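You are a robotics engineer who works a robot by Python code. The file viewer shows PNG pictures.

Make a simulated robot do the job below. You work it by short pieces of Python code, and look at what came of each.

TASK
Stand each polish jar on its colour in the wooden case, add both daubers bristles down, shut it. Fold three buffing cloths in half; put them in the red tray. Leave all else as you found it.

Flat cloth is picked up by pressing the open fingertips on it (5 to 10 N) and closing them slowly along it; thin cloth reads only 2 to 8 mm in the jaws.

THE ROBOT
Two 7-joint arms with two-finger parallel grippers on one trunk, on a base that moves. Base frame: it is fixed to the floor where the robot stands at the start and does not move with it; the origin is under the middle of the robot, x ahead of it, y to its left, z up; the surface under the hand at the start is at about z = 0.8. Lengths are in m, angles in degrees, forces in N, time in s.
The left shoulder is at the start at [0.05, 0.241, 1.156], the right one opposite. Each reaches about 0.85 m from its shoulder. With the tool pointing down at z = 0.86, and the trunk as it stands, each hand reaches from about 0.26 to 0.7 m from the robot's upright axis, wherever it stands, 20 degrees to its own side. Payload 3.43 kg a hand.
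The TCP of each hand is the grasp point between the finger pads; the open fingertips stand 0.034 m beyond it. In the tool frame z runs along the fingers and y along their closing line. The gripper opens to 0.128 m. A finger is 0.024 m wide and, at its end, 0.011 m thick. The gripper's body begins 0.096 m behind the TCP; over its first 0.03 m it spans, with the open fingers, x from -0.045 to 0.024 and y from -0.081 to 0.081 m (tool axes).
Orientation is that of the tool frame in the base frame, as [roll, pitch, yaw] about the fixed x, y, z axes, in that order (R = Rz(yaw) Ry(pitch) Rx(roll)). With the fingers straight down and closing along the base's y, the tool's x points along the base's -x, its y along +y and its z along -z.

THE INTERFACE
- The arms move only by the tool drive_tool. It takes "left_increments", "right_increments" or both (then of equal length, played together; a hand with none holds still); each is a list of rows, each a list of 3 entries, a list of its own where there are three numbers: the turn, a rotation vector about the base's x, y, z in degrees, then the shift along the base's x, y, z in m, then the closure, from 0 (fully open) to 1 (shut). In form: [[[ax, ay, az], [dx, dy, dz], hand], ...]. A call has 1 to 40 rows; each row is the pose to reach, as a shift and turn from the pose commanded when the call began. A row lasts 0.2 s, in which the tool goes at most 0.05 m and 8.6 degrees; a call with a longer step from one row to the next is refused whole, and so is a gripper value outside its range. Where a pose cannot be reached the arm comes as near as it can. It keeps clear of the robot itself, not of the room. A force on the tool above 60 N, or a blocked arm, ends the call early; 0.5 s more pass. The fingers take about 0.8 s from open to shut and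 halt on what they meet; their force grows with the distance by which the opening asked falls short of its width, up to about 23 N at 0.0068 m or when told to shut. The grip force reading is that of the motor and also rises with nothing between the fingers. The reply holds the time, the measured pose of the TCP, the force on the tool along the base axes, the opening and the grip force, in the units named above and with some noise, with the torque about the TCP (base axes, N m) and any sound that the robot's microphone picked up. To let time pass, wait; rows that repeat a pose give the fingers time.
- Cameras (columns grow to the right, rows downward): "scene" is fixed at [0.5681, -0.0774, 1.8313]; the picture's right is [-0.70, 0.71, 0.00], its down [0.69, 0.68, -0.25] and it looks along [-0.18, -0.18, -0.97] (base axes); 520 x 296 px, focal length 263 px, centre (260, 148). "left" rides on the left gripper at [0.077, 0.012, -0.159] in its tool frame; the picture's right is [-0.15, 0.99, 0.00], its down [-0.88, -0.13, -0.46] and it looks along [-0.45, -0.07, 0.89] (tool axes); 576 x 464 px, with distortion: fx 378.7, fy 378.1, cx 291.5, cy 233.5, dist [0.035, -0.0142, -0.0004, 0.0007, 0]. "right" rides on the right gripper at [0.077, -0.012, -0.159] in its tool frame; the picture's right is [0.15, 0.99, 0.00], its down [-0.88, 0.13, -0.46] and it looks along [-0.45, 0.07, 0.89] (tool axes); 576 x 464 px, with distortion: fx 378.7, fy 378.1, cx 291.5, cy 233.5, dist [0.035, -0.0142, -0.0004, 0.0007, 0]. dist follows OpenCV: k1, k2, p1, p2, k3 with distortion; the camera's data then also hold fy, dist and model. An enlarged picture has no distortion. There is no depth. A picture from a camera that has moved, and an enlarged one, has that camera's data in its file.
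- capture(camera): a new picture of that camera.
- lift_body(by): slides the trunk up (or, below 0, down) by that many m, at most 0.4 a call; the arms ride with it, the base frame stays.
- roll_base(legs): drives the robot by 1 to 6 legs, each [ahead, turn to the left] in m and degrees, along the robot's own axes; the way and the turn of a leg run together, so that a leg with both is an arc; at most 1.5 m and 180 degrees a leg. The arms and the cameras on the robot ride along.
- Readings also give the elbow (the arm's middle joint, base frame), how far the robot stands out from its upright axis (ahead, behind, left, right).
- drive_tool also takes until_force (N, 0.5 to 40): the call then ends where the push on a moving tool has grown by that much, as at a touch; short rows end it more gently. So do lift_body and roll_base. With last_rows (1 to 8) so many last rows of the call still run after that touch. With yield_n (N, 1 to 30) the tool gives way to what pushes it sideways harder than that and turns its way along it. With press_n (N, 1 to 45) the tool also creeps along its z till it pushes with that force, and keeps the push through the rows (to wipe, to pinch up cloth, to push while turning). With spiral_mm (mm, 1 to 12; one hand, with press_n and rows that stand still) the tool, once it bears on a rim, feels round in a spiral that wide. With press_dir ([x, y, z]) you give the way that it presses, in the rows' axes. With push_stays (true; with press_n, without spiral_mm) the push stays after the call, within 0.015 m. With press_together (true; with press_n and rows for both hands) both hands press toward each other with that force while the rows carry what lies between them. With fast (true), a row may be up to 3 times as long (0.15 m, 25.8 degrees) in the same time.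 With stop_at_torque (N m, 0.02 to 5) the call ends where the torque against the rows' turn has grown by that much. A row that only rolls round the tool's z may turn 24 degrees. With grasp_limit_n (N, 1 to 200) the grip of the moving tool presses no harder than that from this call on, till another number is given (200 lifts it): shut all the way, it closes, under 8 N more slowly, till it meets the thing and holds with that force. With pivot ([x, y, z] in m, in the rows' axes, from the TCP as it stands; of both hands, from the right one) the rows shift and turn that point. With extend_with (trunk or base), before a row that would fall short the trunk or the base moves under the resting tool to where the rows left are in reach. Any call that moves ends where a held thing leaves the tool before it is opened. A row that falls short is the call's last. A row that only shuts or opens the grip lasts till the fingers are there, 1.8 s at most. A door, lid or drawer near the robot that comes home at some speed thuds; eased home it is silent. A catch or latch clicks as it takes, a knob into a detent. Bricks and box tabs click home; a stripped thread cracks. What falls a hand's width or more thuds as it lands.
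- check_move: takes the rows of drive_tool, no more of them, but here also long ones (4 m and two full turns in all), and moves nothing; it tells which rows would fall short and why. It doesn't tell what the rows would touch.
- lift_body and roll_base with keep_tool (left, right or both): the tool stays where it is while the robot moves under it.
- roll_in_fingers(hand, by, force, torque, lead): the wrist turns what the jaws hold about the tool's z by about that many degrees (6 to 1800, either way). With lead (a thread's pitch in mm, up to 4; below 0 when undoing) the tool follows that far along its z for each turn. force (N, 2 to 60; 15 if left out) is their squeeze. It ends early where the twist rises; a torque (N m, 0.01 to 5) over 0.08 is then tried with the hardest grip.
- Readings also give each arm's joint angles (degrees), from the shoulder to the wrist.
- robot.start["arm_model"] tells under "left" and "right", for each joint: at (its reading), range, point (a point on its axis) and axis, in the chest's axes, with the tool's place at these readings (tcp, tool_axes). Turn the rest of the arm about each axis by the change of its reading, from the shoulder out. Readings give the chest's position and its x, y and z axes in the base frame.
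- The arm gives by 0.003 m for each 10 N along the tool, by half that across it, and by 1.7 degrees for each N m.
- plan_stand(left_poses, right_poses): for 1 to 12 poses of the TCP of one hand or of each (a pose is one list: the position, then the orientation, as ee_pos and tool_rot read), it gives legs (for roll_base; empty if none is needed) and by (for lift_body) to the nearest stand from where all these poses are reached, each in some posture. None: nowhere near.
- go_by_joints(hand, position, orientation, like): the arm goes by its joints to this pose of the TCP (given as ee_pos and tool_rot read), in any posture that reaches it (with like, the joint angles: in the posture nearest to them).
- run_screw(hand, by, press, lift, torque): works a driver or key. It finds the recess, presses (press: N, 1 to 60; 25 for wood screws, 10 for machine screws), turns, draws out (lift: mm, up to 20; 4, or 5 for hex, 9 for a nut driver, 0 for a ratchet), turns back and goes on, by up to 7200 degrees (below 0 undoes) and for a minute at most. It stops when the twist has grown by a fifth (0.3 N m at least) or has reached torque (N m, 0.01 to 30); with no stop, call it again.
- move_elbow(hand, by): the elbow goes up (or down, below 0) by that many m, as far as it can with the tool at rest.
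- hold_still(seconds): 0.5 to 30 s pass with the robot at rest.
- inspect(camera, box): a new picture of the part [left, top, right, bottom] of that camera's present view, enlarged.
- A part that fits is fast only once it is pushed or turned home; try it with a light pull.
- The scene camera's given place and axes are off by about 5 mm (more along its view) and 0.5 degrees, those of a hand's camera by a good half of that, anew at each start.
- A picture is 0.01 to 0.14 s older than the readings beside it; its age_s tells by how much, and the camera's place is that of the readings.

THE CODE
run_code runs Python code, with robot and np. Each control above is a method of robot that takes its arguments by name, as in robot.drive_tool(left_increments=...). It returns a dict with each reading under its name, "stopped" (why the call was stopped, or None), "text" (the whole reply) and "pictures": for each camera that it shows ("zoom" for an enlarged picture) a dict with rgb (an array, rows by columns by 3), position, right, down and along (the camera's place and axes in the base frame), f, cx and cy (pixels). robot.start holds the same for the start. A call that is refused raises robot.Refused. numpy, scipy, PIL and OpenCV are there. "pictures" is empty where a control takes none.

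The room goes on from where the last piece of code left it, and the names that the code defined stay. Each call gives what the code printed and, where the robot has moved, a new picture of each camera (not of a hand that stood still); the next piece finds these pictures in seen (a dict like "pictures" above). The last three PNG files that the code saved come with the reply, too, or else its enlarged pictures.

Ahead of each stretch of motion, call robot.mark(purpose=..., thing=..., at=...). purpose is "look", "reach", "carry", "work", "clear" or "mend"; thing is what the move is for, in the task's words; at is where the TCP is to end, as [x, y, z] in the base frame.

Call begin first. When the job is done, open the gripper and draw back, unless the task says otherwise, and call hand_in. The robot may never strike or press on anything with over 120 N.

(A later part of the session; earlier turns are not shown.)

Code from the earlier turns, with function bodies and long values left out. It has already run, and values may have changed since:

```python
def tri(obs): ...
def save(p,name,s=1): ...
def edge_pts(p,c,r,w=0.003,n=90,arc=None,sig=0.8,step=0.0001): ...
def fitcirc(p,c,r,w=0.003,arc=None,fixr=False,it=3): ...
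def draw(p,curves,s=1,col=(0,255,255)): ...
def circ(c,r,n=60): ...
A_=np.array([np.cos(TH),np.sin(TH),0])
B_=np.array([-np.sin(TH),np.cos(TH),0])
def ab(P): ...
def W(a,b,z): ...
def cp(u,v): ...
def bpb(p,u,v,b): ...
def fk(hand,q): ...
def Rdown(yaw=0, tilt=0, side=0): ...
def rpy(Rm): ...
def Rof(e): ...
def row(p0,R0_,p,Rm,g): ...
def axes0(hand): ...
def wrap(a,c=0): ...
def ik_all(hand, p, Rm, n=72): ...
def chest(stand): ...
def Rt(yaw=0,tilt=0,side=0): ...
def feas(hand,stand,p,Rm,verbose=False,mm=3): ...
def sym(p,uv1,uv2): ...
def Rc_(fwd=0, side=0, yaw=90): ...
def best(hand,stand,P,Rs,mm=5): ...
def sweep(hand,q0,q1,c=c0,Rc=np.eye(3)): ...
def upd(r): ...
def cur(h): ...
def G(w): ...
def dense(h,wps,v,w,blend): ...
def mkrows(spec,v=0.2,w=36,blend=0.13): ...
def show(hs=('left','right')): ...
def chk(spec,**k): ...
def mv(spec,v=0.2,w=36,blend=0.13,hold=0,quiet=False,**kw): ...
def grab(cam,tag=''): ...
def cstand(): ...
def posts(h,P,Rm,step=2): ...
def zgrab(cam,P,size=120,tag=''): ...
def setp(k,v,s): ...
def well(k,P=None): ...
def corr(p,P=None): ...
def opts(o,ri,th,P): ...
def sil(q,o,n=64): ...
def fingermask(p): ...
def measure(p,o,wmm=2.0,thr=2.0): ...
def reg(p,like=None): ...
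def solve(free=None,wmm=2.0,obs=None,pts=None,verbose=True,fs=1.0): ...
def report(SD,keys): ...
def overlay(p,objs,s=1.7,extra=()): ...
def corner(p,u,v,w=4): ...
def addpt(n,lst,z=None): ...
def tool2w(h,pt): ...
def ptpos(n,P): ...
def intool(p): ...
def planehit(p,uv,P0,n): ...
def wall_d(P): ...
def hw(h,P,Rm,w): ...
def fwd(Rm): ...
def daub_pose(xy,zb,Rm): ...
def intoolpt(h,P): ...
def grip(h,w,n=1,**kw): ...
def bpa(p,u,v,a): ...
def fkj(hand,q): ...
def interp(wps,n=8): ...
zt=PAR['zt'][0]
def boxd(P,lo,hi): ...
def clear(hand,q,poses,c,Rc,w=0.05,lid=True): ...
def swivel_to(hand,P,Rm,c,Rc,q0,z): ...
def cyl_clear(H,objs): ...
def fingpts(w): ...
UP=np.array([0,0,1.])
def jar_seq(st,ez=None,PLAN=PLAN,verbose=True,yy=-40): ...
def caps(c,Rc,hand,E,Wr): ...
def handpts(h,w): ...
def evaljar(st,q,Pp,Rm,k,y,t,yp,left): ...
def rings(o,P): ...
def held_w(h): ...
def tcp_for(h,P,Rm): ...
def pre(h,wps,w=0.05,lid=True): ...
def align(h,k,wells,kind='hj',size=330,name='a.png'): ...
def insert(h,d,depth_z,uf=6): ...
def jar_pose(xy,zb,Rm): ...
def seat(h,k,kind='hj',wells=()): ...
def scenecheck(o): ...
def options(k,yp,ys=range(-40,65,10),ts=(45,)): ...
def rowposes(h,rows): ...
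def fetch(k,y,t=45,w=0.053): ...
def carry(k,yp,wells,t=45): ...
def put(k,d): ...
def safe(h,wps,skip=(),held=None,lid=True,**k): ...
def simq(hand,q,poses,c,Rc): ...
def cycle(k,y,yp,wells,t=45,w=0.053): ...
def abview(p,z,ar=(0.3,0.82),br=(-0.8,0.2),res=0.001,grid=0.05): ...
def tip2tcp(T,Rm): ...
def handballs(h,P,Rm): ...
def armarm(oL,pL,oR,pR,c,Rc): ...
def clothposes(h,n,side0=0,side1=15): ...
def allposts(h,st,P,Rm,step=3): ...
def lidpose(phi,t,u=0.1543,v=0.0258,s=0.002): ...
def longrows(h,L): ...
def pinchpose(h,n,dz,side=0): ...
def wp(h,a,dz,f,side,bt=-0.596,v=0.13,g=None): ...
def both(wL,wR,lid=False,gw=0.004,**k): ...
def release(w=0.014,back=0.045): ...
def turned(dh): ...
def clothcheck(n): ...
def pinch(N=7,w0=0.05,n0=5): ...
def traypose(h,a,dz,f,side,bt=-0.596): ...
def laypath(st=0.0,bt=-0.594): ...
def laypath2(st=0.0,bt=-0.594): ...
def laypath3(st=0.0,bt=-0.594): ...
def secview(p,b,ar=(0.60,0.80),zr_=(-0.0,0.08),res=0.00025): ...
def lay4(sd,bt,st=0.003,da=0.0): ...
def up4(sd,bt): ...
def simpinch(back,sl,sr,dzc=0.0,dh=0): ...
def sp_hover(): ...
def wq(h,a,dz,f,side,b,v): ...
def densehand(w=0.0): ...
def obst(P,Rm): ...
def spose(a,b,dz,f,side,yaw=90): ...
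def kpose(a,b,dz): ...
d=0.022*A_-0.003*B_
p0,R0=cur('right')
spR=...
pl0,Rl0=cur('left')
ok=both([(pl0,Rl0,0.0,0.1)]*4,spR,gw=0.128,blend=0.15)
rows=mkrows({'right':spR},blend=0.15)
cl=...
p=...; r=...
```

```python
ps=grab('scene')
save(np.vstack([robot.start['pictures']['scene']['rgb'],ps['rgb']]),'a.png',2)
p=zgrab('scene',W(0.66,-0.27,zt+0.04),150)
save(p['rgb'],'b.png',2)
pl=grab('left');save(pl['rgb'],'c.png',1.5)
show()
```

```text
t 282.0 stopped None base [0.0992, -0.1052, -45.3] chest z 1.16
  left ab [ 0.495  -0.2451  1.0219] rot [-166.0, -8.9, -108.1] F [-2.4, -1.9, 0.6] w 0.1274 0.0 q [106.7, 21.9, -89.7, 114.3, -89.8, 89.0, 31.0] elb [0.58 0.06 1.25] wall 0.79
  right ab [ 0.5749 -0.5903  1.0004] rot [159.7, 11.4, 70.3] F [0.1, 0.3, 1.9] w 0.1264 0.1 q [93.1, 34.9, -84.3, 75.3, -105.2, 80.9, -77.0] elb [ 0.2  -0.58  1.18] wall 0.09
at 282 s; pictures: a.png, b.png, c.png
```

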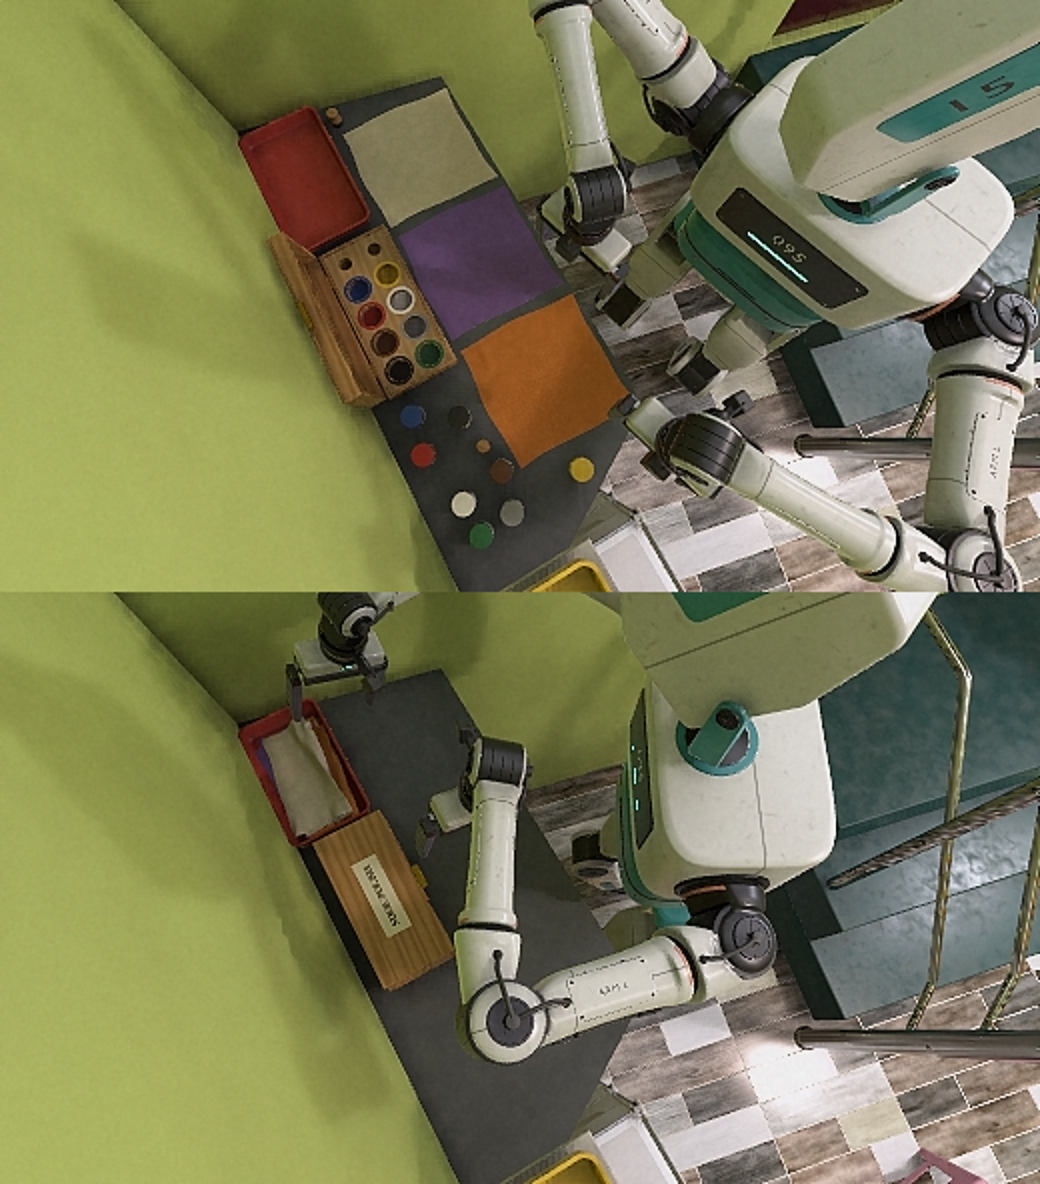

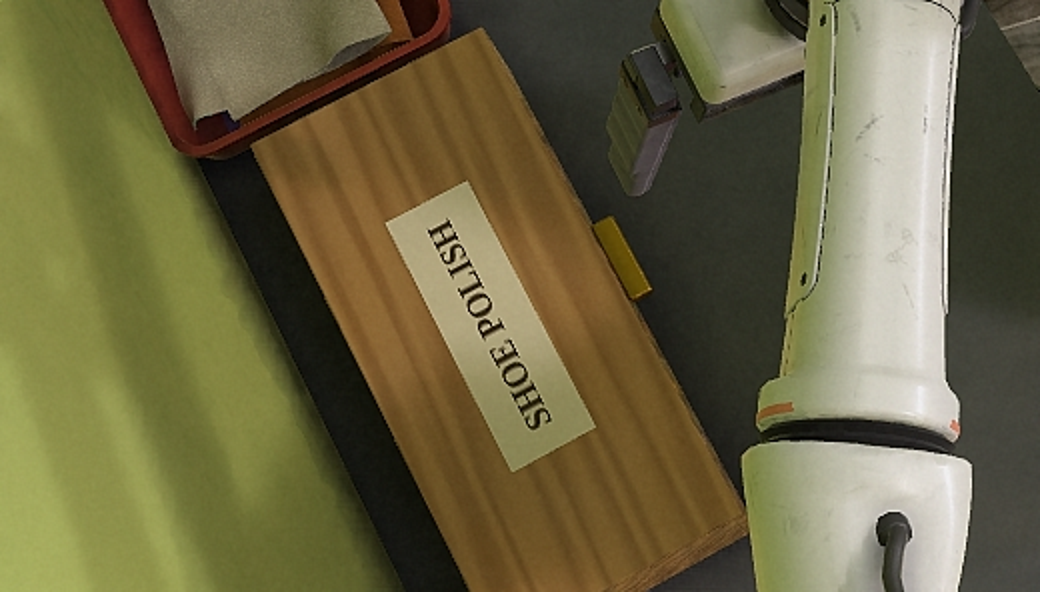

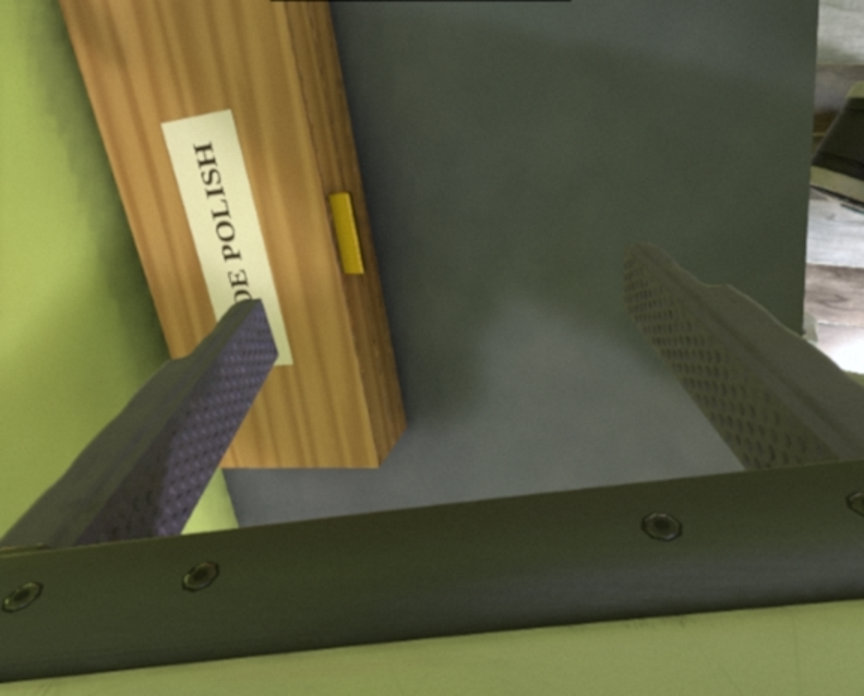

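Request:
hand_in()

```text
Handed in.
```

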